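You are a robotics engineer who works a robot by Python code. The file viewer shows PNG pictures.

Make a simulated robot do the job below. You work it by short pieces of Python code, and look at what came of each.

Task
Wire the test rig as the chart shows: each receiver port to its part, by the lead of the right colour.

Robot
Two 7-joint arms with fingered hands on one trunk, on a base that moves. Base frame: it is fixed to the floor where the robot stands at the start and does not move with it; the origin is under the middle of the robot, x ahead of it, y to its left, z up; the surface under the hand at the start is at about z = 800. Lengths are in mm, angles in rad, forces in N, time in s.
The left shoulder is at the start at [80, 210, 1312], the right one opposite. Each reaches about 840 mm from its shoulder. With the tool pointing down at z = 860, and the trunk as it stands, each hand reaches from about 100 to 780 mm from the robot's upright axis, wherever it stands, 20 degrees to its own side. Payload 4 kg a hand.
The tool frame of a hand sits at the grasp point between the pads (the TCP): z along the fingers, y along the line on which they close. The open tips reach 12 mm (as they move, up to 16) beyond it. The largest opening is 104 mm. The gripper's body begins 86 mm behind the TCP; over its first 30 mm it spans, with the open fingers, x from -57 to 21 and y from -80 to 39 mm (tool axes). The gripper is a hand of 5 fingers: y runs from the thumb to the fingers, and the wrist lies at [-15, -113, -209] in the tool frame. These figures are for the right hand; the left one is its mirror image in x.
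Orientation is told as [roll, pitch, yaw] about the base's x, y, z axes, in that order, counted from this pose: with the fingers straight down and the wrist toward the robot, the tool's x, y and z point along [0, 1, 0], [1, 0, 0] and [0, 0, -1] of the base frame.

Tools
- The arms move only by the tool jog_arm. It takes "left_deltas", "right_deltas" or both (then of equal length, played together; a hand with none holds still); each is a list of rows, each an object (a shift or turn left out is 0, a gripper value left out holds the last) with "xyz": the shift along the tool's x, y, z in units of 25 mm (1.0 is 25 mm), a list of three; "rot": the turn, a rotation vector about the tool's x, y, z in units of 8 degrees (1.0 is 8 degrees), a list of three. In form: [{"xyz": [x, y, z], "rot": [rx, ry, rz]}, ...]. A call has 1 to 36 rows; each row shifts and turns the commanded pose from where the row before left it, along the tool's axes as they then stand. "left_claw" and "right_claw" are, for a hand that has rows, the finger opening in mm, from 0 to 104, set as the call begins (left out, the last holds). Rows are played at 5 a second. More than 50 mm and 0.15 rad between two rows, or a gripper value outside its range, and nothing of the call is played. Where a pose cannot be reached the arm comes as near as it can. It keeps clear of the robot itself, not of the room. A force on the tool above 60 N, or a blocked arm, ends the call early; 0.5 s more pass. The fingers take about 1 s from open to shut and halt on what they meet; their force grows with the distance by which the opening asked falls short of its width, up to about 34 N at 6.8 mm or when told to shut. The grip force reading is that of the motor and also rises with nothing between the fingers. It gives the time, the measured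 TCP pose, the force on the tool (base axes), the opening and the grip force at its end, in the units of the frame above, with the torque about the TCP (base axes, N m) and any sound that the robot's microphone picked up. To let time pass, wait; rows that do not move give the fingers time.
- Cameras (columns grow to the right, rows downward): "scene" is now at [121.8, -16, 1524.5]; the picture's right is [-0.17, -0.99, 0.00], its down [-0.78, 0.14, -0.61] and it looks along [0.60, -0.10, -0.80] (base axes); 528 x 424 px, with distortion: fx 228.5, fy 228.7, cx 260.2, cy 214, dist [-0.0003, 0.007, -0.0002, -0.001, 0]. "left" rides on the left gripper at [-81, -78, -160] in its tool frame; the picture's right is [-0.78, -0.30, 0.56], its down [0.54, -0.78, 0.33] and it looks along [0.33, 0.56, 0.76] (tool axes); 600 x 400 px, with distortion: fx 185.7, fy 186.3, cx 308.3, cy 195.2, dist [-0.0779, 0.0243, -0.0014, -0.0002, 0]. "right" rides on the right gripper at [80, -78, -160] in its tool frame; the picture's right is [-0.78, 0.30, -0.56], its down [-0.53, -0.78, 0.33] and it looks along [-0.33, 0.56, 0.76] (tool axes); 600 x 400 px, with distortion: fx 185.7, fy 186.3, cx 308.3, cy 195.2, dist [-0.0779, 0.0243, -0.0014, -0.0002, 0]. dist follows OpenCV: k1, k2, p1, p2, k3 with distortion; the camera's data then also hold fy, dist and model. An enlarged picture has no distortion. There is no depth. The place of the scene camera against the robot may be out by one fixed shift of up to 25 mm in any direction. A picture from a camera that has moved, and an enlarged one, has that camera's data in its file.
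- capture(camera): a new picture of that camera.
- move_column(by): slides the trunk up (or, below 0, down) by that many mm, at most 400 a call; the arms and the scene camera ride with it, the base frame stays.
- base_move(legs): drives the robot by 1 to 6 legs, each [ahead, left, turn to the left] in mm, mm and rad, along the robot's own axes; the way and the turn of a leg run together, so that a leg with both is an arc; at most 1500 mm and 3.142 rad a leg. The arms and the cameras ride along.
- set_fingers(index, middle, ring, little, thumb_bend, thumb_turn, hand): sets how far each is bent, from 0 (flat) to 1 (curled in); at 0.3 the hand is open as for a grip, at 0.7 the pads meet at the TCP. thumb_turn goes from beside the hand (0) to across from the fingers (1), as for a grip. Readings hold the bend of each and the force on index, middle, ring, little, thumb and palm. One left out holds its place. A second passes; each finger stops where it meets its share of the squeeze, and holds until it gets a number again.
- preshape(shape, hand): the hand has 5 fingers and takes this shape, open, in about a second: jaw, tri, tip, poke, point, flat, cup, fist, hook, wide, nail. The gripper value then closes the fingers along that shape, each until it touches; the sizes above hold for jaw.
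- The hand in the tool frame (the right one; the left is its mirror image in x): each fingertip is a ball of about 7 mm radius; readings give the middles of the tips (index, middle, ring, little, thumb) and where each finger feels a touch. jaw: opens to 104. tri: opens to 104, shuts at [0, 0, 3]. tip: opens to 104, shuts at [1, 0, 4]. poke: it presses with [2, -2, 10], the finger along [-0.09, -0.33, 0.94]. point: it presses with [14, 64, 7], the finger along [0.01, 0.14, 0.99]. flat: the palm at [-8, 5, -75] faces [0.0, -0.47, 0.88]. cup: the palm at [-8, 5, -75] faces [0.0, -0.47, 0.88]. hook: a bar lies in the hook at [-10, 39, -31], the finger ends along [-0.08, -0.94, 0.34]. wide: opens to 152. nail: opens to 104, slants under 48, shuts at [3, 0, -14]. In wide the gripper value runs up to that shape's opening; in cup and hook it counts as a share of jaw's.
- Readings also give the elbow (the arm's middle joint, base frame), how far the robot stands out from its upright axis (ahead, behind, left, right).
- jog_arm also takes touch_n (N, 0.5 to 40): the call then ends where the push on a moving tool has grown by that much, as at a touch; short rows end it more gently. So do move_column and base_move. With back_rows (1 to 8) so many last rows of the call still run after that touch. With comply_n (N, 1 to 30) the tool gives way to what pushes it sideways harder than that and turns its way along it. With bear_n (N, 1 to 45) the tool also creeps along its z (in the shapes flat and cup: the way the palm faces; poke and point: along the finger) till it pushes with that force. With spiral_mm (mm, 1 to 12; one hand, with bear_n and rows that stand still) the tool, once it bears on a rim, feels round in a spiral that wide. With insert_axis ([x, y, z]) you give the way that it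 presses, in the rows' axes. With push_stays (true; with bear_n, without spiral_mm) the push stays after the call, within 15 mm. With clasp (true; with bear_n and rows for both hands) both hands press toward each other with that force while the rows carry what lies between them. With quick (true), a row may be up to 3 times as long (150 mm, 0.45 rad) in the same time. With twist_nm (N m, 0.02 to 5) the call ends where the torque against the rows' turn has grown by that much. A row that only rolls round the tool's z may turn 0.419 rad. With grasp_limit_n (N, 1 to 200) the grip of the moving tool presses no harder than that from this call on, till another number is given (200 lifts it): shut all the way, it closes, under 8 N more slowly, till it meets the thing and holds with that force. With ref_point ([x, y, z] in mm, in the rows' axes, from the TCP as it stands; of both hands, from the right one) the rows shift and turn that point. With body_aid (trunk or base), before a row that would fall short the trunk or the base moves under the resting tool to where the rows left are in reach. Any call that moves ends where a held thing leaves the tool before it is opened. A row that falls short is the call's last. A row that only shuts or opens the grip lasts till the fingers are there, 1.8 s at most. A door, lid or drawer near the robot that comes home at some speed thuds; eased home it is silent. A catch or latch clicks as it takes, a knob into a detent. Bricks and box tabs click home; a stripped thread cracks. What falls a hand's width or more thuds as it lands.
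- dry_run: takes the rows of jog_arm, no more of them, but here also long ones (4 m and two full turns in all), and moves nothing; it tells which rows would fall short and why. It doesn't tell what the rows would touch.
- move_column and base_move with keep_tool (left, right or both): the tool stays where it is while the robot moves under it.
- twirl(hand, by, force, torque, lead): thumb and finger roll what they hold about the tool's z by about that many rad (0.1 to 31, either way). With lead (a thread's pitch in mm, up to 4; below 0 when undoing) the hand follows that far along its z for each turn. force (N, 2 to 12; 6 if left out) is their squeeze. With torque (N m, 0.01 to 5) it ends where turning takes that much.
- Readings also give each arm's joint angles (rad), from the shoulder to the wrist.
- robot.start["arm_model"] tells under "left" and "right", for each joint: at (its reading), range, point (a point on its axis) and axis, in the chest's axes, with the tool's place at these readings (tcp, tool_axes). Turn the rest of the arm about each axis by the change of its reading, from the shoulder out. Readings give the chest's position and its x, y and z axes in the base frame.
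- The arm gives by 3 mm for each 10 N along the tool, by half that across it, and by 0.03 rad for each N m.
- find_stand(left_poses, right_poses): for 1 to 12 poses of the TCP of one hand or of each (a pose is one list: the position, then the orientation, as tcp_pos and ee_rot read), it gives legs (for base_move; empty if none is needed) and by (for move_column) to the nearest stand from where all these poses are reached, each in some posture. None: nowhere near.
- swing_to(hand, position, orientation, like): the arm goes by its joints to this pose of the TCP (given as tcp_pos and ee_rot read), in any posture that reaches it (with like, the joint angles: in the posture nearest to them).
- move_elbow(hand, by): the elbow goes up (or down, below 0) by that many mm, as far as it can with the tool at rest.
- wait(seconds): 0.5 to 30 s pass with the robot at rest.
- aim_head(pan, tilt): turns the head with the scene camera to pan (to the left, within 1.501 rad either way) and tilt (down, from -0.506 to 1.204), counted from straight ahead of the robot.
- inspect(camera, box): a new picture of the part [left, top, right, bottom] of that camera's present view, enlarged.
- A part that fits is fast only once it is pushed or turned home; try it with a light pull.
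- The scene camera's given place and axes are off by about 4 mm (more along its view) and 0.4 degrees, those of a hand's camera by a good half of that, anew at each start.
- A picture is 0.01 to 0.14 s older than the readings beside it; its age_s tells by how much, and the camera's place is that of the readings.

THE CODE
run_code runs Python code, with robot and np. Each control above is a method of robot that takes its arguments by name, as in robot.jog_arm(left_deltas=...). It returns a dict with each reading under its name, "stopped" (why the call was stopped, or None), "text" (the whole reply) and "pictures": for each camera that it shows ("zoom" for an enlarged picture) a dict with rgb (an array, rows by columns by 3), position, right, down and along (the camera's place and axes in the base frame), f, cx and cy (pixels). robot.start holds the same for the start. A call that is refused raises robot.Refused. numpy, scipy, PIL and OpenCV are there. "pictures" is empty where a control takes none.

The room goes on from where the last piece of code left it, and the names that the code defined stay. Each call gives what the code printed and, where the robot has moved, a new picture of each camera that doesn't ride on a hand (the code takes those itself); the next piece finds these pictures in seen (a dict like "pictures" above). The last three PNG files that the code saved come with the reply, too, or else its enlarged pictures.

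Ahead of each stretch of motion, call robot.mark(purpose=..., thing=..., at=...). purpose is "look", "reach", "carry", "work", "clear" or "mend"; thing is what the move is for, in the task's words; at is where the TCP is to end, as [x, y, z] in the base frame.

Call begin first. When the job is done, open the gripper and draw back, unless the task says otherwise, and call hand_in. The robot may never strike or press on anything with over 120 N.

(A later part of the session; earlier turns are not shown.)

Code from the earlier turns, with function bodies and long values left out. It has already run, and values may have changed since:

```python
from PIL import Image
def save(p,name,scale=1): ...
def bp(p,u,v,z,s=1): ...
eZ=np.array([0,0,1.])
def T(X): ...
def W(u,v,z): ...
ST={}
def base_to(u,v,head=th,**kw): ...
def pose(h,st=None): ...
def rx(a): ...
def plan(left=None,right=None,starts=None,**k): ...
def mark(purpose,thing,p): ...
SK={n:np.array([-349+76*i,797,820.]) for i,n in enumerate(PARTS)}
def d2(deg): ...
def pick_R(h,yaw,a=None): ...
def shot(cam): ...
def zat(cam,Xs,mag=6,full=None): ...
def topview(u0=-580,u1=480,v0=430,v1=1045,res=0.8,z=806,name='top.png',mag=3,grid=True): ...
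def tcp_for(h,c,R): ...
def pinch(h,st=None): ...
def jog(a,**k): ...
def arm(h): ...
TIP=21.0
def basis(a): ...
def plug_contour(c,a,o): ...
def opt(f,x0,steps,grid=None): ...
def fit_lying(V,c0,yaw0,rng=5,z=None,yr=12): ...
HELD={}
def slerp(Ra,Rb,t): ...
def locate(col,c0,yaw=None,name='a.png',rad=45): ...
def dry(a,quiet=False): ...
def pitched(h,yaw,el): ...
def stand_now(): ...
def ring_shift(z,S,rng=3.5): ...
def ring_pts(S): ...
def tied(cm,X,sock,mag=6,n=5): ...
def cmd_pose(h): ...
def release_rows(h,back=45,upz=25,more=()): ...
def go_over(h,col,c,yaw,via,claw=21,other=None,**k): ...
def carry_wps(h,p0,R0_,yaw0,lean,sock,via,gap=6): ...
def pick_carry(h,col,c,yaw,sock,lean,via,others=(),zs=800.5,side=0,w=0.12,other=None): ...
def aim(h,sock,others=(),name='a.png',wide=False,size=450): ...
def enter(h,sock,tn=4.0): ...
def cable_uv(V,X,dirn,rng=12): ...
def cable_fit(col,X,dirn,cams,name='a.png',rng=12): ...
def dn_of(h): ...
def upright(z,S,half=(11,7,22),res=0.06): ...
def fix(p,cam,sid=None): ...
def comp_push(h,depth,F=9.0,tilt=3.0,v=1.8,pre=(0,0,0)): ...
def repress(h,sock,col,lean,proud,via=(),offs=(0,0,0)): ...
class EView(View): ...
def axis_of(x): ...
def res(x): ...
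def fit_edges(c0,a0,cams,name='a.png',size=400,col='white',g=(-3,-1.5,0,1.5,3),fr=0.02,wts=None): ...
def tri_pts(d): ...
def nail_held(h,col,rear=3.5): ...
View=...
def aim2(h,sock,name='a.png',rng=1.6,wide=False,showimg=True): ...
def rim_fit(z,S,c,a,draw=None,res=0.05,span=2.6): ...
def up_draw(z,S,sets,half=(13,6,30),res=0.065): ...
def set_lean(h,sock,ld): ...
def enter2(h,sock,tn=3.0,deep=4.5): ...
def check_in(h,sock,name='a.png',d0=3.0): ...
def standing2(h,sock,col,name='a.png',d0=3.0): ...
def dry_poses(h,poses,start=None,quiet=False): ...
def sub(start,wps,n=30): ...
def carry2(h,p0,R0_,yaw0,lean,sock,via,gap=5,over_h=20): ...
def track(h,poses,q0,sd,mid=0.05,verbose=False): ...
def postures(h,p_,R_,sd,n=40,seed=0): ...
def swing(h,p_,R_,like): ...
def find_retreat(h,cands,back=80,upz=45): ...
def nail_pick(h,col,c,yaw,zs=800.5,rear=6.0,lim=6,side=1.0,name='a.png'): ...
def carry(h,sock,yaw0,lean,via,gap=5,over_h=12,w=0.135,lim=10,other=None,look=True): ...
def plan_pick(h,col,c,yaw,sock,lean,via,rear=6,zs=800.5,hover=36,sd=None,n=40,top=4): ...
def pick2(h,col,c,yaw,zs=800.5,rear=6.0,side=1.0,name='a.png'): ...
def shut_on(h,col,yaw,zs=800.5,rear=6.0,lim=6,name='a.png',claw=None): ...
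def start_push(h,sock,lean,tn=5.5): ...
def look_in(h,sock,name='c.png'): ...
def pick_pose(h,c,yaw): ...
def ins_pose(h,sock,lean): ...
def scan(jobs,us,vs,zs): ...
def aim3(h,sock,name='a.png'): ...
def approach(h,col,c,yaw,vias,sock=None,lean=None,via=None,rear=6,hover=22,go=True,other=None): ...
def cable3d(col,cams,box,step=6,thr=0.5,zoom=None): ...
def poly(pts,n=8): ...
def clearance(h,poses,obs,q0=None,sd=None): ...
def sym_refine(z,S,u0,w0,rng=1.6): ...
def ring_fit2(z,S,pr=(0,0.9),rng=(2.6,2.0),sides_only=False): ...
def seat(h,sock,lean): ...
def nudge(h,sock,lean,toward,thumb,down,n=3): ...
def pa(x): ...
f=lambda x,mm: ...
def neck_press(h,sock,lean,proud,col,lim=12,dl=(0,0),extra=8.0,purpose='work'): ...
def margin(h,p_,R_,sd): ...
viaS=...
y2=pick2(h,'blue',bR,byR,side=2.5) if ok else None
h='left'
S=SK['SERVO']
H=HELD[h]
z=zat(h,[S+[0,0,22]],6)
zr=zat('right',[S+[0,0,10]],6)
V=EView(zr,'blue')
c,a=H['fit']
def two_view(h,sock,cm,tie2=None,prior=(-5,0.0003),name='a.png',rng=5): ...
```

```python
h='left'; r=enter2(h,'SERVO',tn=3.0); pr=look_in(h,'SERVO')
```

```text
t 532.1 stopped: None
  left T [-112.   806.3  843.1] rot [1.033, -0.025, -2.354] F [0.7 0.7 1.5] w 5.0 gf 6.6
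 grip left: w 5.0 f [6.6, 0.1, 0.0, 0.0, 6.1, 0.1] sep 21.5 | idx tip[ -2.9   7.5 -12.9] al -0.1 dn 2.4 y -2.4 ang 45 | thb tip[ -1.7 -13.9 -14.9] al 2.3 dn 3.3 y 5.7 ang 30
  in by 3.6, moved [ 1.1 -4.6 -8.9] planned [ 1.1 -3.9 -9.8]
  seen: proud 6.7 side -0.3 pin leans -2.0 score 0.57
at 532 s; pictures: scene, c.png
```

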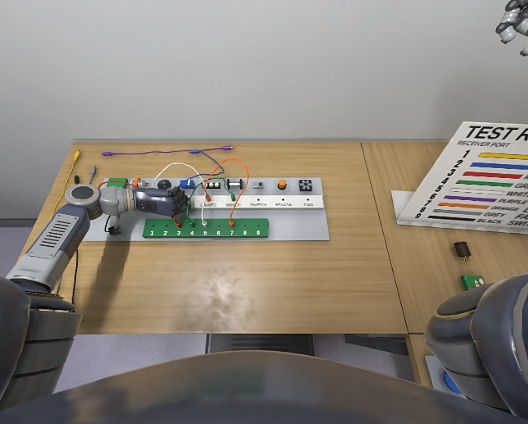

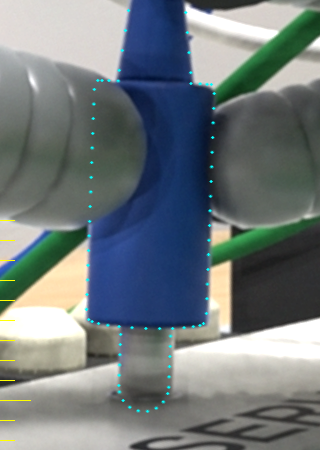

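```python
print(seat('left','SERVO',-120)); save(shot('left'),'b.png',1.3)
```

```text
t 533.5 stopped: stopped in row 5 (left hand): the force on the tool changed by as much as was asked; the commanded pose now lies on the row's line, as far along as the tool got
  left T [-112.8  806.6  839.2] rot [1.031, -0.056, -2.357] F [0.1 0.3 0.7] w 4.3 gf 10.1
 grip left: w 4.3 f [9.8, 0.0, 0.0, 0.0, 9.8, 0.0] sep 22.7 | idx tip[ -5.3   8.4 -12.9] al 1.2 dn 3.6 y -4.4 ang 39 | thb tip[ -1.7 -13.9 -14.9] al 4.1 dn 3.5 y 6.0 ang 30
  down 3.8999999999999773
  seen: proud 3.1 side 0.6 pin leans -1.5 score 0.59
t 535.6 stopped: None
  left T [-110.8  813.1  852.5] rot [1.047, -0.012, -2.349] F [0.2 0.1 0.2] w 18.3 gf 0.0
  off [-1.2 -1.1 -1.4] [0.0, 0.0, 0.0, 0.1, 0.0, 0.0]
t 537.9 stopped: None
  left T [-110.5  812.8  846.2] rot [1.051, -0.032, -2.35] F [ 1.  -2.1 11.1] w 3.6 gf 11.7
  ! heard: snap
 grip left: w 3.6 f [14.4, 0.1, 0.0, 0.0, 10.7, 0.0] sep 19.1 | idx tip[ -4.1   6.6 -13.9] al 2.0 dn -0.1 y -3.6 ang -2 | thb tip[ -0.7 -12.1 -15.8] al 5.2 dn 0.8 y 4.2 ang 11
  down 6.2999999999999545
True
at 538 s; pictures: scene, c.png, a.png, b.png
```

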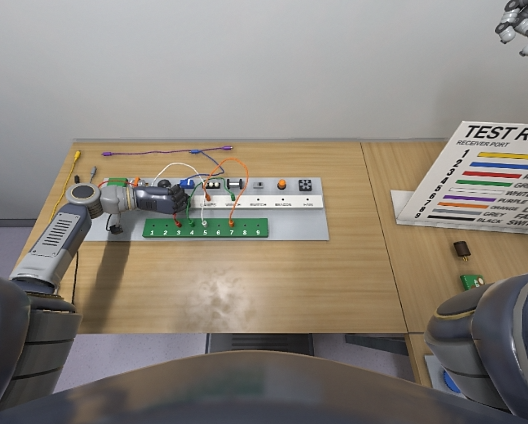

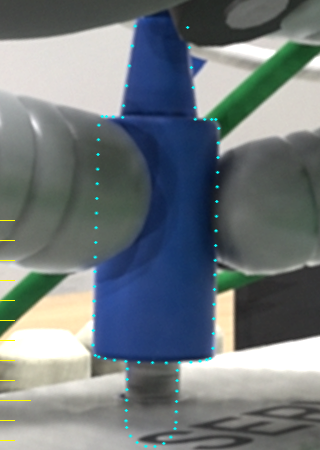

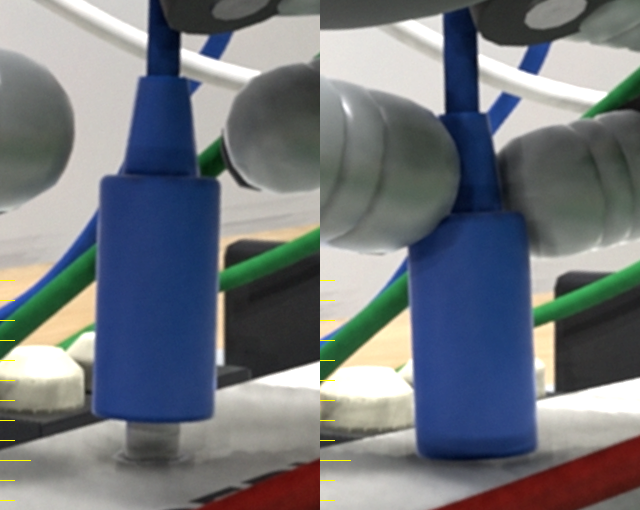

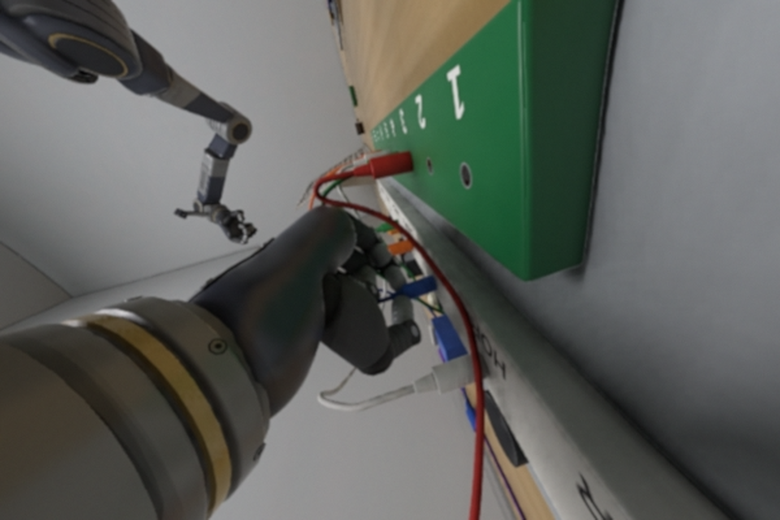

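```python
h='left'; Rm=pose(h)[1]; al=None
for Rl,pl in ((pitched(h,-20,-15),[-300,820,1090]),(pitched(h,-60,-40),[-320,800,1080]),(pitched(h,-90,-60),[-320,780,1080])):
    al,end=find_retreat(h,[[(np.array([-135,765,985.]),Rm,28),(np.array([-170,770,1060.]),slerp(Rm,Rl,0.35),36),(np.array(pl,float),Rl,42)]],back=32,upz=35)
    if al: break
print(end[0],len(al['left_deltas'])); mark('clear','blue lead in SERVO',end[0]); r=jog(al,left_claw=21); arm(h)
topview(-460,220,650,1060,0.55)
```

```text
[-300.  820. 1090.] 29
t 544.3 stopped: None
  left T [-302.7  817.6 1087.8] rot [-0.259, 0.008, -0.607] F [ 0.5 -0.1 -0.3] w 21.8 gf 0.0
  left q [1.48, 1.82, -1.66, 1.38, 2.36, -1.08, -0.52] elbow [-391.9  431.4 1303.6]
at 544 s; pictures: scene, top.png
```

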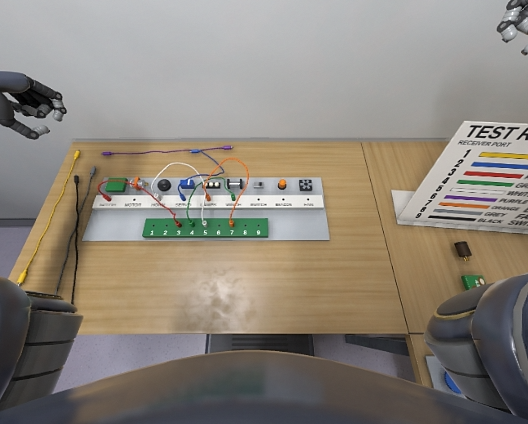

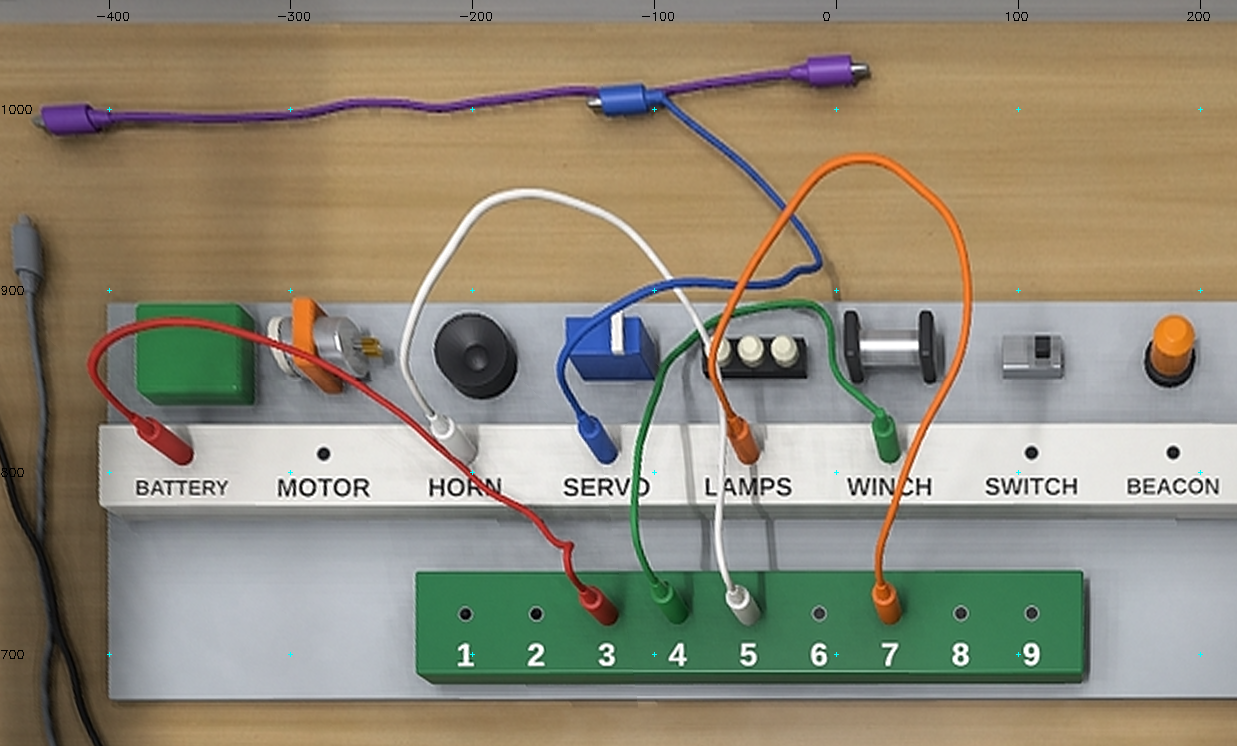

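```python
save(zat('scene',[[-110,1005,806]],6),'a.png',2.0); save(zat('left',[[-110,1005,806]],6),'b.png',1.5)
bL,byL=locate('blue',[-118,1005],185,None)
```

```text
blue at [-116.1 1004.4  806.8] yaw 184.8 score 0.56
at 544 s; pictures: a.png, b.png
```

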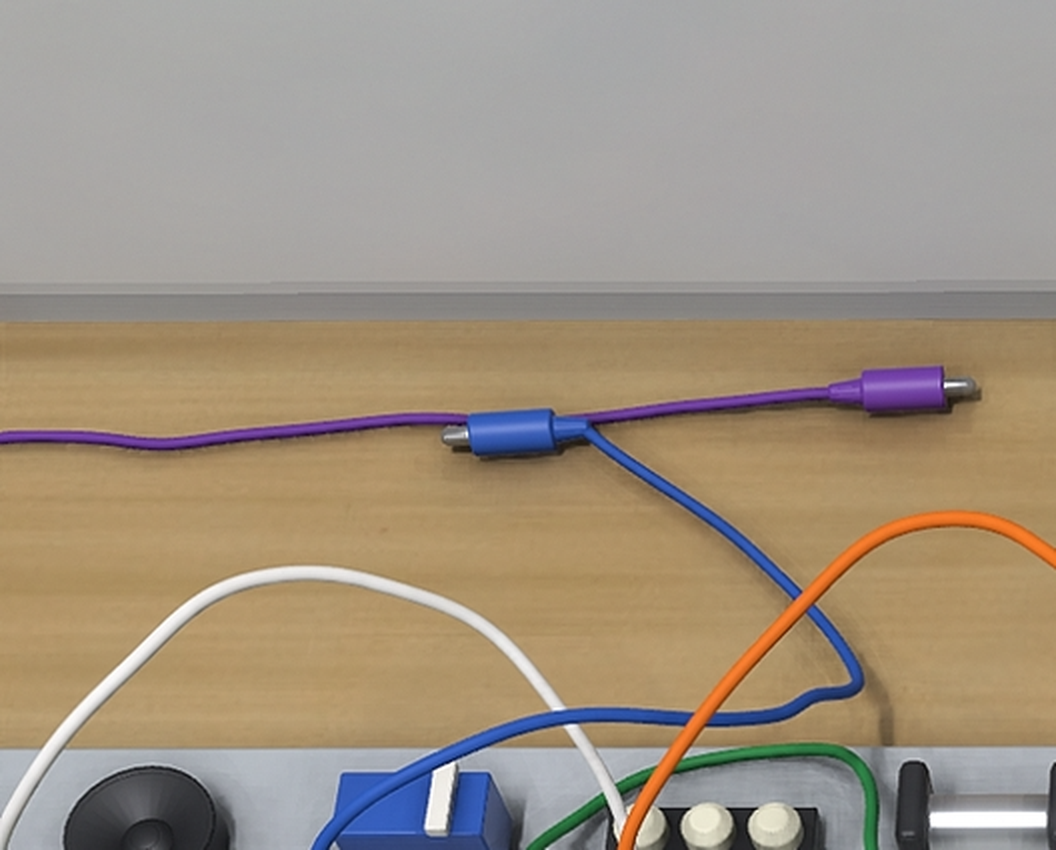

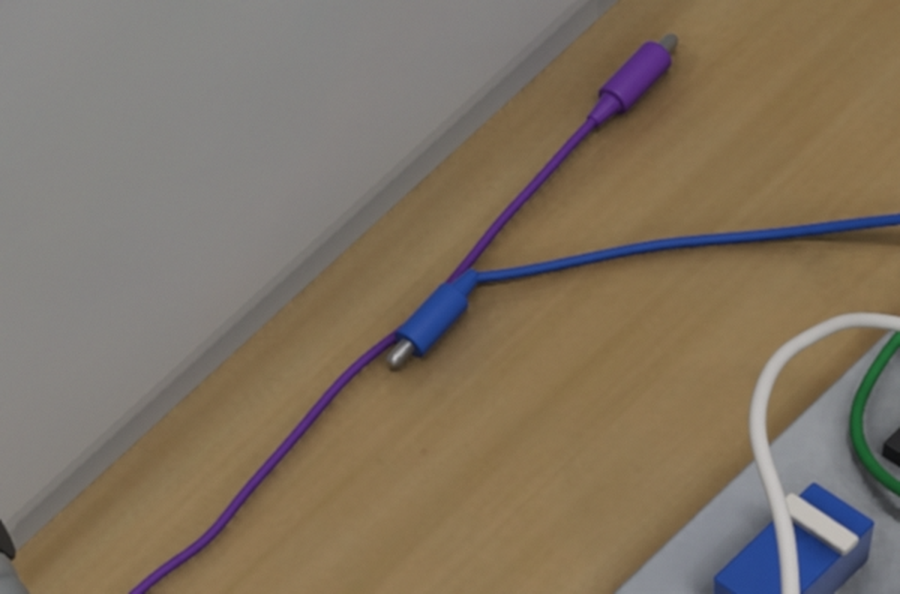

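```python
mark('reach','blue lead',pose('right')[0]+[-219,-30,0]); r=base_to(-112,314); print(stand_now())
bL,byL=locate('blue',bL,byL,None); h='right'; ANG=62.0
viaP2=[([-125,955,890],0.03,-4),([-165,900,1020],0.25,-22),([-190,800,1040],0.6,-55),([-185,715,985],0.9,-82),([-165,705,910],1,-90,28)]
ok=approach(h,'blue',bL-[0,38,0],byL,[([-40,950,1060],0.9)],'P2',240,viaP2,go=False); print(ok)
```

```text
leg [-30.7 220.4] -0.005308729295160797
t 546.5 stopped: None
  left T [-528.   788.  1087.2] rot [-0.264, 0.003, -0.607] F [-0.1  0.4  0. ] w 21.8 gf 0.1
  right T [ 264.3  795.9 1224.8] rot [0.522, 0.001, 0.091] F [-0.4 -0.3 -0.5] w 21.4 gf 0.1
base [-112.4  311.1    0. ] -14.667719555349075
(np.float64(-119.03120089530607), np.float64(317.80398112483283), np.float64(1227.1), np.float64(0.1322804446509268))
  blue at [-117.2 1003.9  806.8] yaw 185.1 score 0.56
 approach rows 20
 carry rows 26
True
at 546 s; pictures: scene, 1228_zoom.png
```

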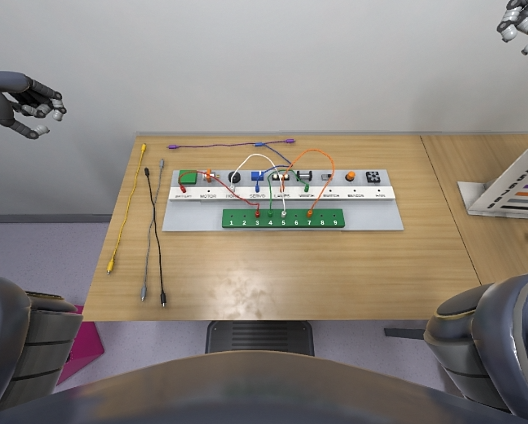

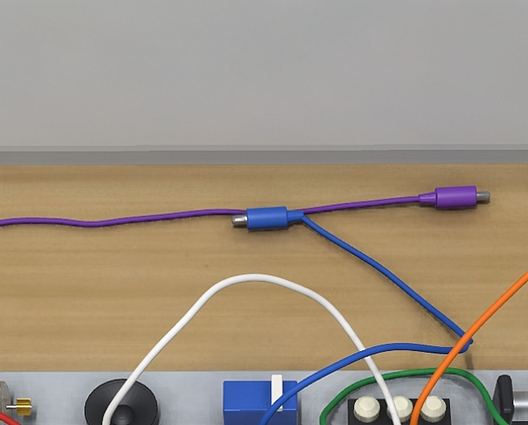

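```python
h='right'; R0_=pick_R(h,byL); Rr=rx(6)@R0_; g=bL-3*d2(byL)+[0,-3,0]; g[2]=829; Rm=pose(h)[1]
ap=[(tcp_for(h,[-40,940,1060],slerp(Rm,Rr,0.9)),slerp(Rm,Rr,0.9),42),(tcp_for(h,g+[0,-12,55],Rr),Rr,36),(tcp_for(h,g,Rr),Rr,14)]
a=plan(right=ap); print(np.round(Rr[:,2],2))
if dry(a,True):
    mark('reach','blue lead',ap[-1][0]); r=jog(a,right_claw=20); arm(h); print(pinch(h),r['right_finger forces'])
    V=View(zat(h,[bL],5),'blue'); c2,y2,sc=fit_lying(V,bL,byL,5,z=806.7,yr=6); print(c2,y2,sc); Image.fromarray(V.overlay(c2,d2(y2),400,45)).save('a.png')
    save(zat('left',[[-110,1030,830]],5),'b.png',1.2)
```

```text
[-0.5  0.1 -0.9]
t 551.6 stopped: None
  right T [-118.3 1002.3  815.7] rot [0.479, -0.105, -0.17] F [-0.1  0.2 -0.2] w 20.9 gf 0.0
  right q [0.16, 0.93, -1.12, 0.7, 1.03, -0.47, 0.39] elbow [ 153.9  622.1 1039.1]
[-113.8 1001.   829.5] [0.0, 0.0, 0.1, 0.0, 0.0, 0.0]
[-117.8 1004.8  806.7] 184.50485456535472 0.45003417461442585
at 552 s; pictures: scene, a.png, b.png
```

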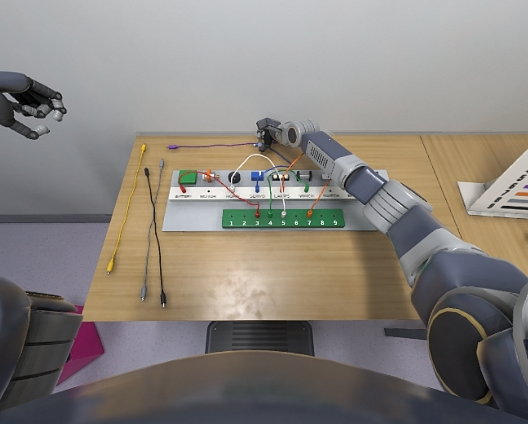

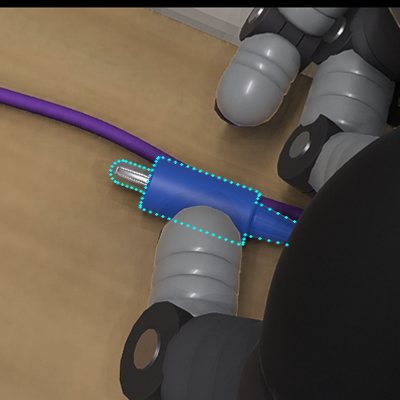

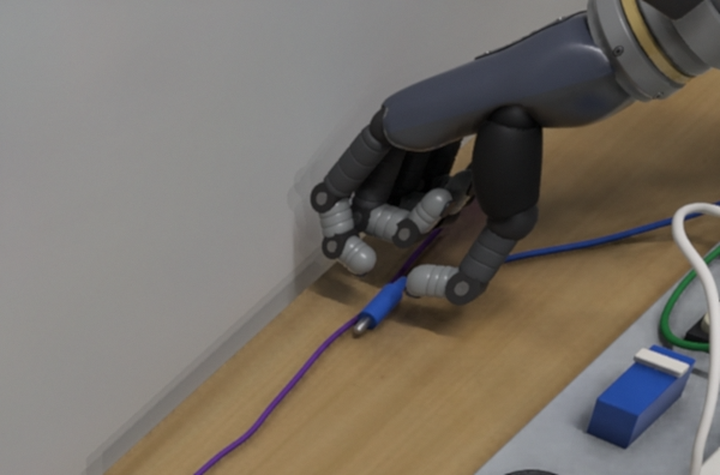

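```python
h='right'; g=c2-4*d2(y2)+[0,-1.0,0]; g[2]=812.2; R=pick_R(h,y2-3)
w_=[(tcp_for(h,g+[0,0,7],Rr),Rr,8),(tcp_for(h,g,Rr),Rr,4),(tcp_for(h,g+[0,-22,0],Rr),Rr,8),(tcp_for(h,g+[0,-44,-0.6],R),R,8)]
mark('reach','blue lead',w_[-1][0]); r=jog(plan(right=w_,sm=1)); print(pinch(h),r['right_finger forces'],r.get('right_touch'))
c0=pinch(h)+4*d2(y2)+[0,5,0]; V=View(zat(h,[c0],5),'blue'); c3,y3,sc=fit_lying(V,c0,y2-8,6.7,z=806.7,yr=30); print(c3,y3,sc,'rear',(c3-pinch(h))@d2(y3)); Image.fromarray(V.overlay(c3,d2(y3),450,55)).save('a.png')
```

```text
t 554.1 stopped: None
  right T [-118.1  960.5  799.1] rot [0.491, 0.002, -0.234] F [-0.2  0.1  0.6] w 20.9 gf 0.1
[-113.6  960.3  812.9] [0.4, 0.1, 0.1, 0.0, 0.1, 0.0] [[-1.7, 14.3, -12.1], None, None, None, None]
[-110.4  969.2  806.7] 227.1599876347568 0.32231378037374925 rear -8.650245534906952
at 554 s; pictures: scene, a.png
```

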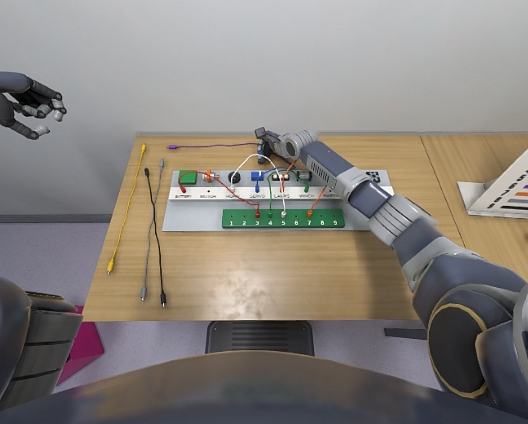

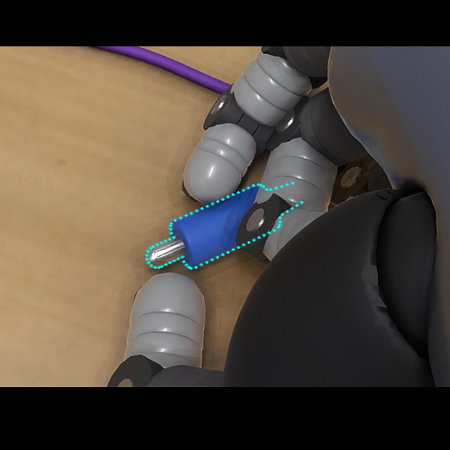

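```python
ANG=66.0; h='right'; yh=221; R=pick_R(h,yh); g=c3-4.5*d2(y3)+1.0*R[:,1]; g[2]=813.5; p,Rm=pose(h); Rh=slerp(Rm,R,0.5)
mark('reach','blue lead',tcp_for(h,g,R)); r=jog(plan(right=[(tcp_for(h,0.5*(pinch(h)+g)+[0,0,2.5],Rh),Rh,6),(tcp_for(h,g,R),R,6)],sm=1,w=0.11),right_claw=22); print(pinch(h),r['right_finger forces'],r.get('right_touch')); arm(h)
V=View(zat(h,[c3],5),'blue'); c4,y4,sc=fit_lying(V,c3,y3,6.7,z=806.7,yr=24); print(c4,y4,sc,'rear',(c4-pinch(h))@d2(y4),'side',(c4-pinch(h))@R[:,1]); Image.fromarray(V.overlay(c4,d2(y4),450,55)).save('a.png')
```

```text
t 556.7 stopped: None
  right T [-110.2  968.1  800.2] rot [0.421, 0.003, 0.412] F [-0.2 -0.1  0.1] w 22.4 gf 0.0
[-107.4  970.   814.3] [0.0, 0.0, 0.1, 0.1, 0.0, 0.0] None
  right q [-0.07, 1.12, -0.84, 0.1, 1.63, -0.92, -0.81] elbow [  93.5  660.1 1086.1]
[-109.4  968.   806.7] 226.89276792235535 0.43503346367834833 rear 2.8570472348650537 side -0.2247533041916482
at 557 s; pictures: scene, a.png
```

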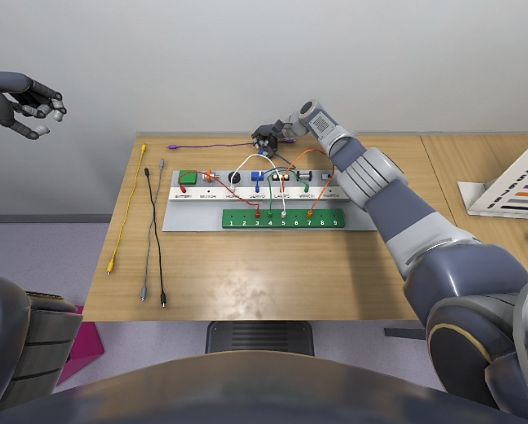

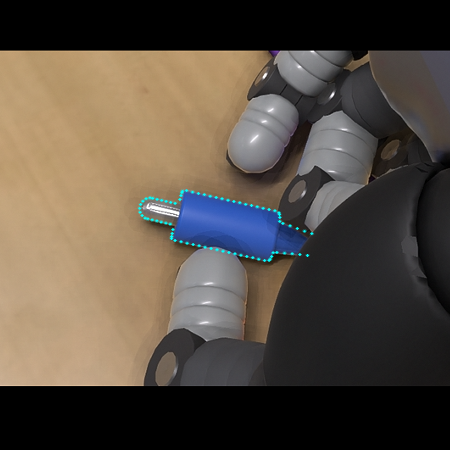

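```python
h='right'; yh=215; R=pick_R(h,yh); g=c4-4.5*d2(y4)+1.0*R[:,1]; g[2]=809.0
a=plan(right=[(tcp_for(h,g,R),R,3)],sm=1,w=0.07)
if dry(a,True):
    r=jog(a); print(pinch(h),r['right_finger forces'],r.get('right_touch')); arm(h)
    ok=max(r['right_finger forces'])<3 and shut_on(h,'blue',yh,rear=4.5); print(ok)
```

```text
t 557.6 stopped: None
  right T [-111.4  969.8  793.8] rot [0.421, -0.004, 0.357] F [ 0.4 -0.3  0.9] w 22.5 gf 0.0
[-108.4  971.5  807.9] [0.1, 0.0, 0.0, 0.0, 0.5, 0.1] [None, None, None, None, [-1.2, -21.4, -7.4]]
  right q [-0.04, 1.09, -0.86, 0.17, 1.61, -0.87, -0.74] elbow [ 100.4  655.4 1075.2]
 on table: pinch [-108.5  971.9  807.6] [0.0, 0.0, 0.1, 0.0, 2.9, 0.0] [None, None, None, None, [-0.9, -21.0, -7.7]]
 shut: pinch [-107.8  972.   807.6]
 grip right: w 7.4 f [6.6, 0.0, 0.1, 0.0, 6.4, 0.1] sep 22.5 | idx tip[  3.9   9.3 -14.5] al -0.5 dn 3.3 y -3.1 ang 47 | thb tip[  2.2 -13.1 -14.6] al 1.0 dn 1.8 y 4.2 ang 24
  held: rear 3.7 yaw off 7.6 score 0.56
True
at 561 s; pictures: scene, a.png
```

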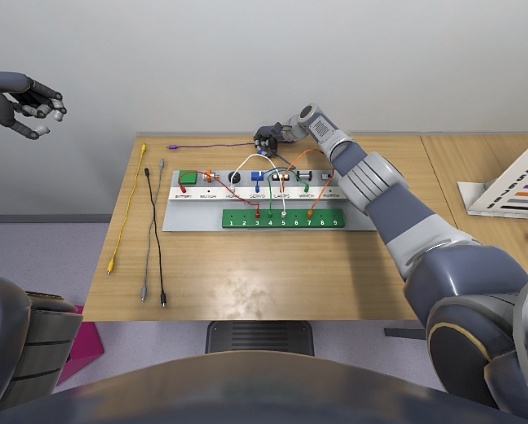

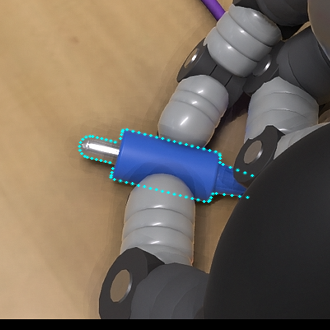

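```python
h='right'; viaP2=[([-125,955,890],0.0,-4),([-160,900,1015],0.1,-22),([-185,800,1035],0.5,-55),([-185,715,985],0.9,-82),([-165,705,910],1,-90,28)]
ok=carry(h,'P2',216,240,viaP2,gap=6,lim=7); save(zat('scene',[[-160,800,860]],3.5),'b.png',1.3)
```

```text
rows 25
t 566.6 stopped: None
  right T [-154.6  725.4  851. ] rot [-1.151, 0.004, 0.791] F [ 0.1 -0.4  0. ] w 5.7 gf 3.1
 grip right: w 5.7 f [3.1, 0.0, 0.1, 0.0, 3.1, 0.0] sep 21.8 | idx tip[  3.9   8.6 -12.7] al -0.3 dn 1.2 y -4.6 ang 15 | thb tip[  2.2 -13.1 -14.6] al 1.8 dn 1.2 y 5.5 ang 12
  right q [-0.21, 1.11, -2.26, 1.62, -0.07, -1.73, 0.96] elbow [  53.5  667.1 1104.9]
  off target [-0.9  0.2  0.3]
  tie [-0.5  0.1 -0.4] score 0.60
  fit along,side,lean [ 1.3 -0.6  5.2] score 0.63 | rim lean -2.7 score 0.55 dz 0.7
  tip - socket: side 0.5 depth -1.2 up 5.2; lever 27.1
at 567 s; pictures: scene, a.png, b.png
```

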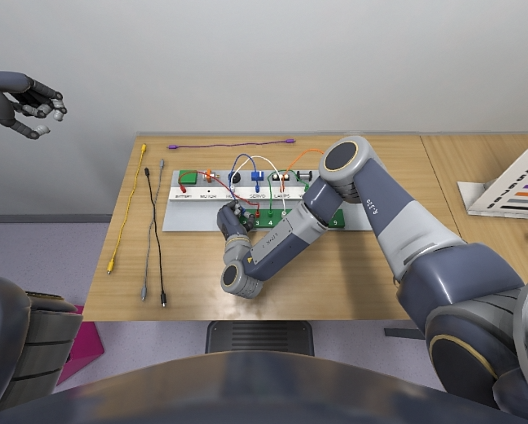

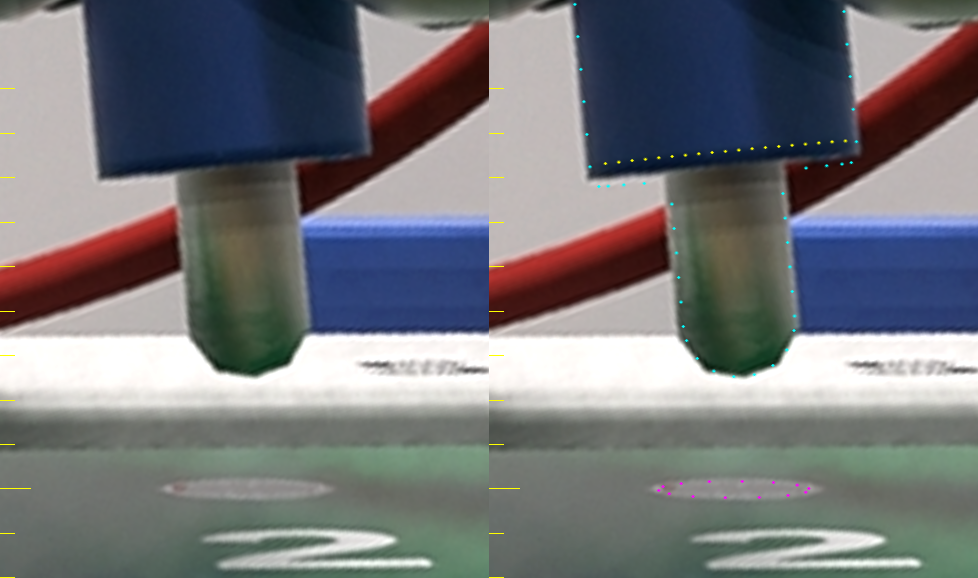

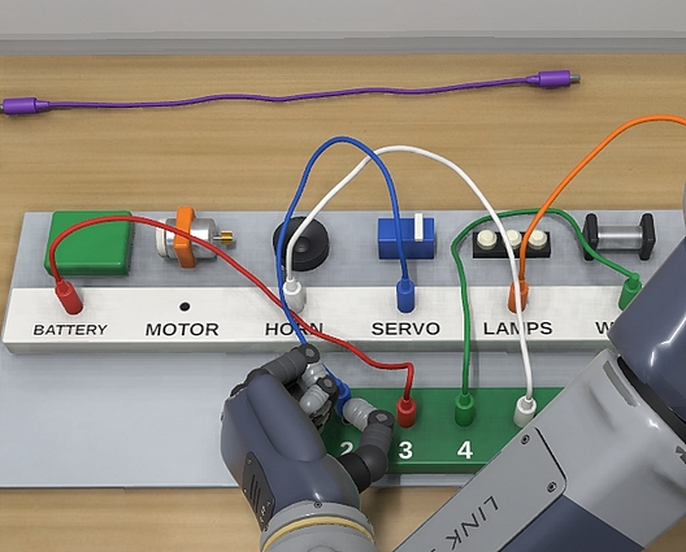

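```python
h='right'; HELD[h]['lean']=(3.0,HELD[h]['lean'][1]); r=enter2(h,'P2',tn=3.0); pr=look_in(h,'P2'); p,Rm=pose(h); print('camera z',(p+Rm@np.array([80,-78,-160.]))[2])
```

```text
t 568.9 stopped: stopped in row 7 (right hand): the force on the tool changed by as much as was asked; the commanded pose now lies on the row's line, as far along as the tool got
  right T [-154.6  724.6  841. ] rot [-1.137, -0.05, 0.788] F [ 0.1 -0.5  2.5] w 6.8 gf 5.9
 grip right: w 6.8 f [5.0, 0.0, 0.1, 0.1, 5.4, 0.0] sep 22.8 | idx tip[  3.8   9.6 -13.8] al -0.8 dn 1.1 y -4.2 ang 15 | thb tip[  2.2 -13.1 -14.6] al 2.1 dn 1.1 y 5.2 ang 12
  in by 4.8, moved [ -0.   -0.7 -10. ] planned [ 0.8 -0.1 -9.8]
  seen: proud 6.5 side 0.4 pin leans 3.8 score 0.64
camera z 831.7691307035201
at 569 s; pictures: scene, c.png
```

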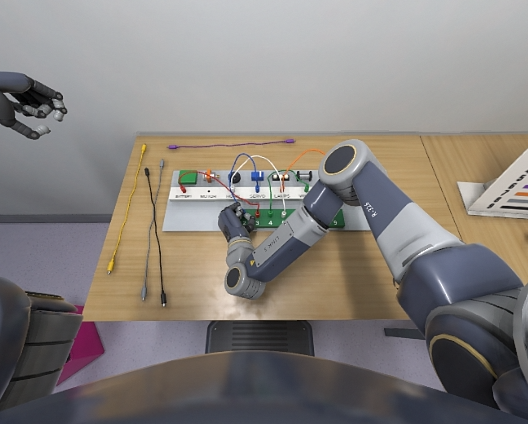

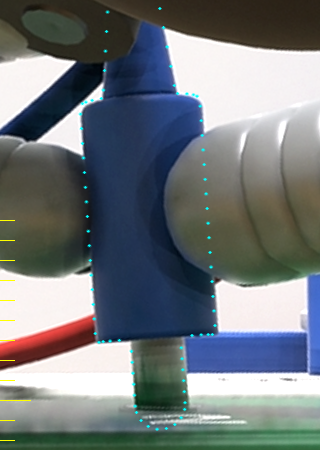

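```python
print(seat('right','P2',240))
```

```text
t 570.4 stopped: stopped in row 5 (right hand): the force on the tool changed by as much as was asked; the commanded pose now lies on the row's line, as far along as the tool got
  right T [-154.6  725.5  838.8] rot [-1.129, -0.08, 0.786] F [ 0.7 -0.6  2. ] w 5.7 gf 9.7
 grip right: w 5.7 f [8.9, 0.0, 0.0, 0.1, 9.9, 0.1] sep 21.1 | idx tip[  3.6   7.9 -13.6] al -0.3 dn 1.2 y -4.0 ang 17 | thb tip[  2.2 -13.1 -14.6] al 3.4 dn 2.2 y 5.0 ang 24
  down 2.2000000000000455
  seen: proud 4.4 side 2.1 pin leans 1.0 score 0.66
t 572.6 stopped: None
  right T [-150.   729.1  854. ] rot [-1.157, -0.003, 0.789] F [ 0.1 -0.3  0.1] w 18.5 gf 0.1
  off [-2.2 -1.2 -0. ] [0.1, 0.0, 0.0, 0.1, 0.1, 0.0]
t 575.2 stopped: None
  right T [-153.5  729.7  847.6] rot [-1.158, -0.044, 0.784] F [-1.5  3.3 13.4] w 2.6 gf 12.1
  ! heard: snap
 grip right: w 2.6 f [21.3, 0.0, 0.1, 0.1, 16.7, 0.1] sep 21.8 | idx tip[ 11.2   6.2 -12.5] al 3.0 dn 3.7 y -5.3 ang 35 | thb tip[  0.2 -12.4 -15.4] al 3.8 dn -1.4 y 4.1 ang -18
  down 6.399999999999977
True
at 575 s; pictures: scene, c.png, a.png
```

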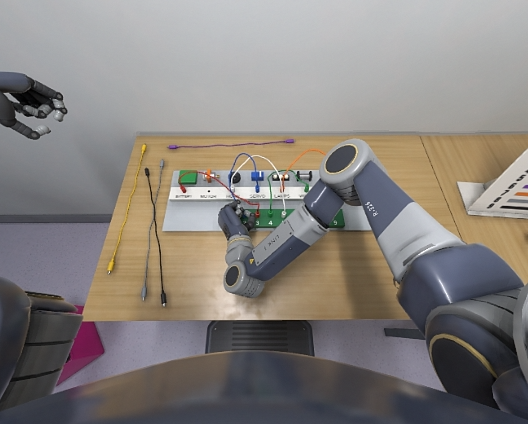

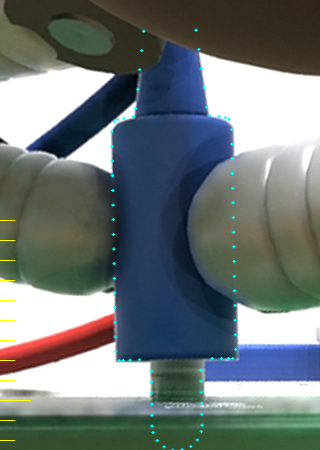

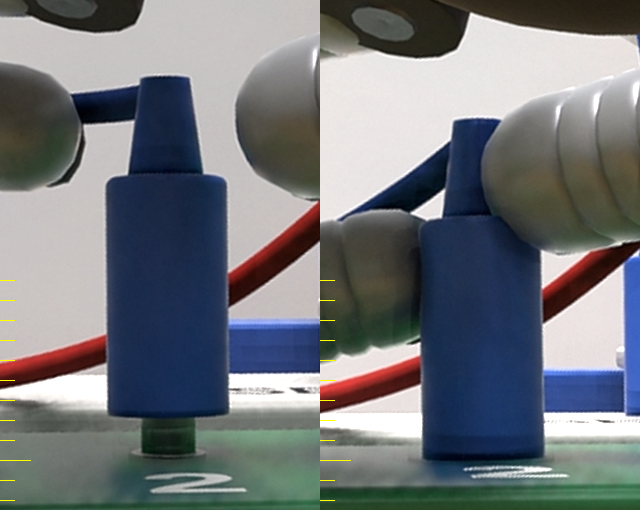

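```python
zb=fix(robot.inspect(camera='scene',box=[40,270,200,398])['pictures']['zoom'],'scene'); save(zb,'a.png',1.5); print(T(zb['position']))
yF,yyF=locate('yellow',[-525,990],90,'b.png'); yN,yyN=locate('yellow',[-520,572],-90,'c.png'); pL,pyL=locate('purple',[-423,992],184,None)
```

```text
[-113.   426.9 1434. ]
  yellow at [-521.8  988.9  806.8] yaw 90.3 score 0.49
  yellow at [-521.2  571.   806.8] yaw -90.1 score 0.48
  purple at [-421.1  993.4  806.8] yaw 183.5 score 0.51
at 575 s; pictures: a.png, b.png, c.png
```

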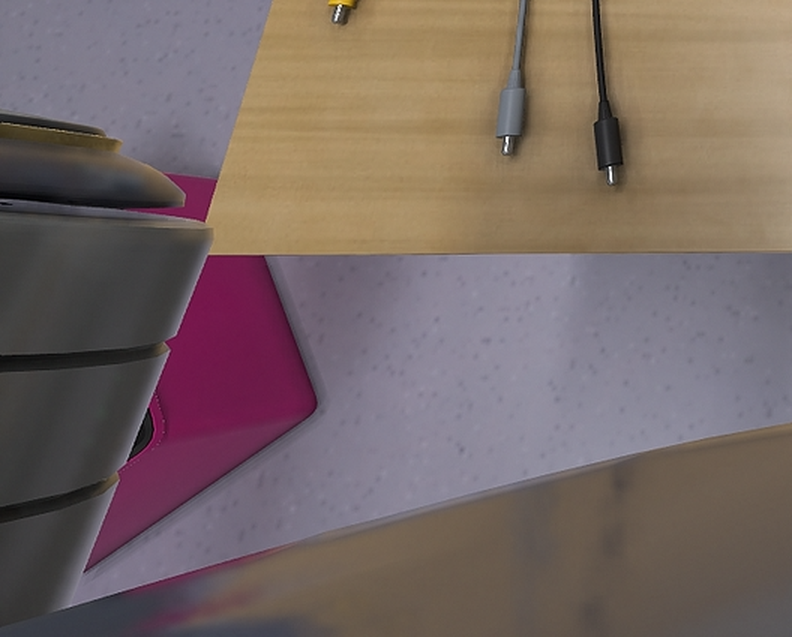

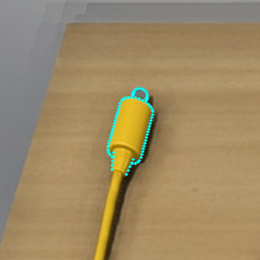

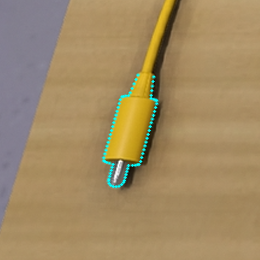

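```python
for q in ((318,407),(265,258),(88,570)): print(T(bp(zb,q[0],q[1],0,1.5)))
print(ST['stands out']); ANG=60.0
jobs=[('left',pick_pose('left',yF,90)),('left',ins_pose('left','MOTOR',-110)),('left',pick_pose('left',yN,-90)),('left',ins_pose('left','P1',-120)),('right',pick_pose('right',pL,pyL)),('right',ins_pose('right','P6',205))]
scan(jobs,(-260,-320),(320,350),(1227,))
```

```text
[-948.9  298.5    0. ]
[-1051.7   444.9     0. ]
[-1143.3   154.8     0. ]
[533.0, 270.0, 572.0, 284.0]
(-260, 320, 1227) [0.6, 0.46, 0.46, 0.55, -1, 0.6] wrist ahead [556, 368, 363, 312, 554, 224]
(-320, 320, 1227) [0.6, 0.59, 0.51, 0.58, 0.29, 0.6] wrist ahead [556, 368, 363, 312, 567, 224]
(-260, 350, 1227) [0.6, 0.52, 0.39, 0.56, 0.31, 0.55] wrist ahead [526, 339, 333, 282, 537, 194]
(-320, 350, 1227) [0.6, 0.55, 0.43, 0.53, 0.57, 0.55] wrist ahead [526, 338, 333, 282, 537, 194]
at 575 s; pictures: none, as the robot has not moved
```

```python
p0_=robot.start['pictures']['scene']; save(p0_,'a.png',2.0); print(T(p0_['position']))
for cm in ('left','right'): save(robot.start['pictures'][cm],{'left':'b.png','right':'c.png'}[cm],1.3)
```

```text
[ -15.6  121.8 1524.5]
at 575 s; pictures: a.png, b.png, c.png
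```

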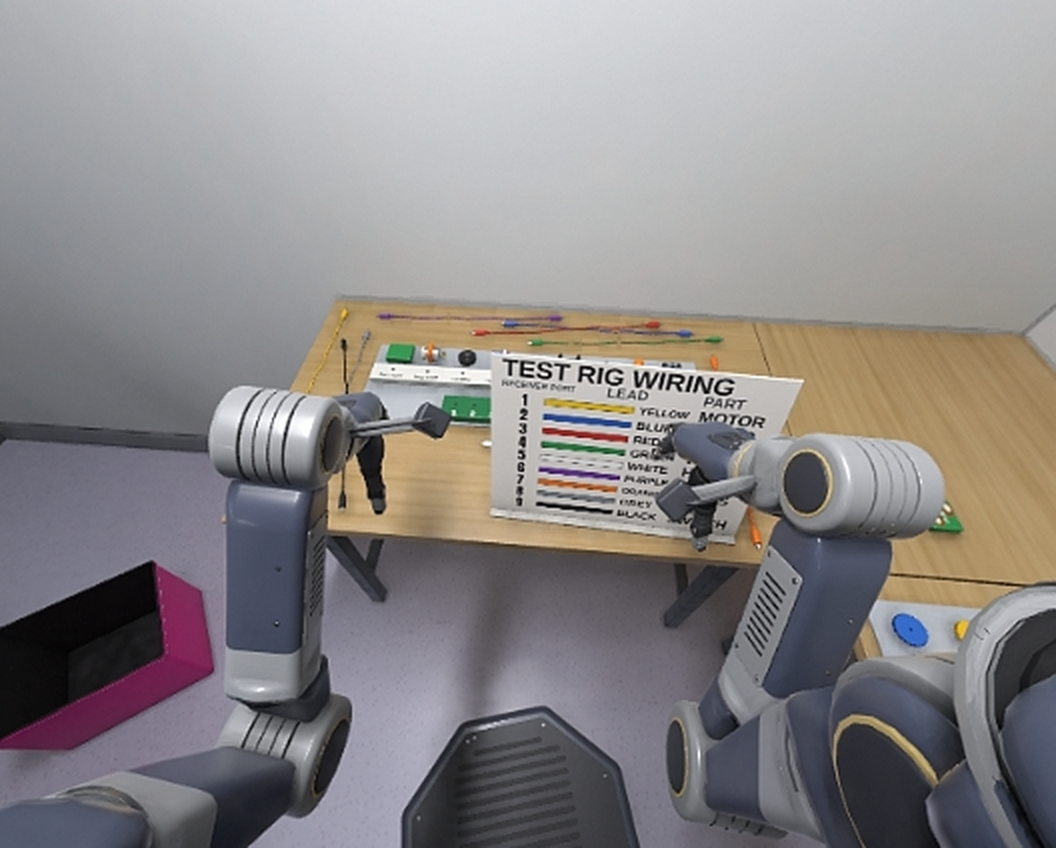

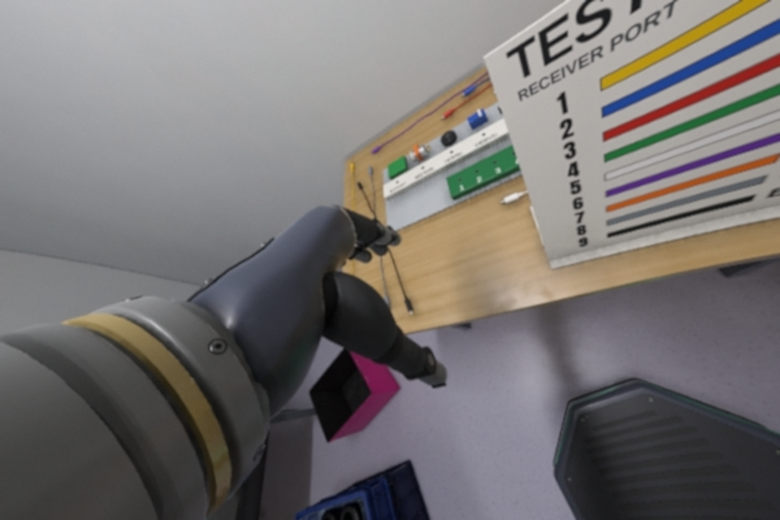

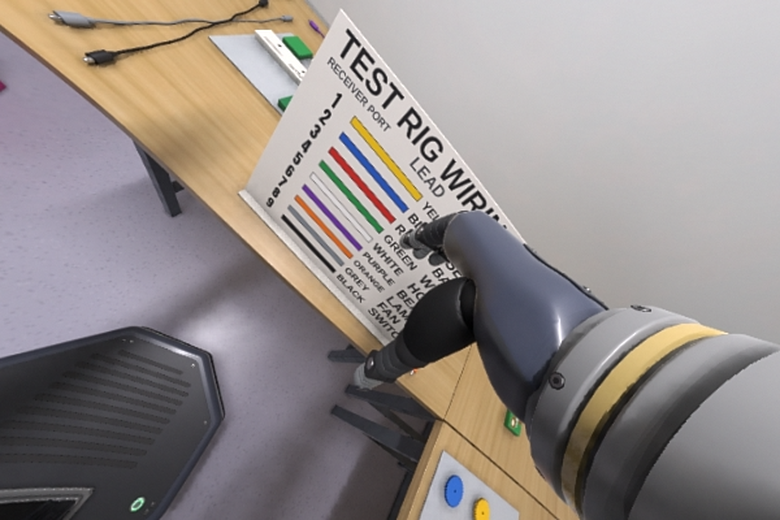

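```python
print('left leg foot',T(bp(p0_,380,600,0,2.0)),T(bp(p0_,387,594,0,2.0)),'right',T(bp(p0_,668,626,0,2.0)))
for zt in (150,200,250,300):
    print(zt,[np.round(bp(p0_,q[0],q[1],zt,2.0)[:2]).tolist() for q in ((545,706),(462,722),(402,810),(622,770),(634,845))])
pr0=robot.start['pictures']['right']
from itertools import product
for zt in (150,200,250,300): print(zt,[np.round(bp(pr0,q[0],q[1],zt,1.3)[:2]).tolist() for q in ((140,326),(212,352),(226,418),(160,512),(0,356))])
print(robot.start.get('stands out'))
```

```text
left leg foot [-511.9  538.4    0. ] [-494.2  559.2    0. ] right [415.  536.9   0. ]
150 [[254.0, -103.0], [256.0, 112.0], [110.0, 264.0], [93.0, -259.0], [-39.0, -244.0]]
200 [[249.0, -99.0], [251.0, 107.0], [111.0, 253.0], [94.0, -250.0], [-33.0, -236.0]]
250 [[244.0, -96.0], [246.0, 102.0], [111.0, 243.0], [95.0, -241.0], [-27.0, -228.0]]
300 [[239.0, -93.0], [241.0, 98.0], [111.0, 233.0], [96.0, -232.0], [-22.0, -220.0]]
150 [[247.0, 111.0], [254.0, -106.0], [95.0, -258.0], [-125.0, -241.0], [109.0, 267.0]]
200 [[248.0, 98.0], [255.0, -109.0], [103.0, -254.0], [-106.0, -237.0], [116.0, 247.0]]
250 [[249.0, 85.0], [255.0, -112.0], [111.0, -250.0], [-88.0, -234.0], [124.0, 227.0]]
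300 [[250.0, 72.0], [256.0, -115.0], [119.0, -245.0], [-69.0, -230.0], [131.0, 206.0]]
[529.0, 270.0, 288.0, 310.0]
at 575 s; pictures: none, as the robot has not moved
```

```python
sl=shot('left'); save(sl,'a.png',1.5); save(shot('right'),'b.png',1.5); print(T(sl['position']),np.round(T(sl['along']),2))
scan(jobs,(-245,),(330,345),(1227,1190))
```

```text
[-520.   704.2 1263.3] [ 0.1  0.6 -0.8]
(-245, 330, 1227) [0.6, 0.51, 0.45, 0.51, -1, 0.6] wrist ahead [546, 359, 353, 302, 546, 214]
(-245, 345, 1227) [0.6, 0.49, 0.41, 0.52, 0.14, 0.59] wrist ahead [531, 344, 338, 287, 541, 199]
(-245, 330, 1190) [0.6, 0.6, 0.46, 0.6, 0.2, 0.5] wrist ahead [546, 359, 353, 302, 556, 214]
(-245, 345, 1190) [0.6, 0.6, 0.42, 0.6, 0.37, 0.48] wrist ahead [531, 344, 338, 287, 542, 199]
at 575 s; pictures: a.png, b.png
```

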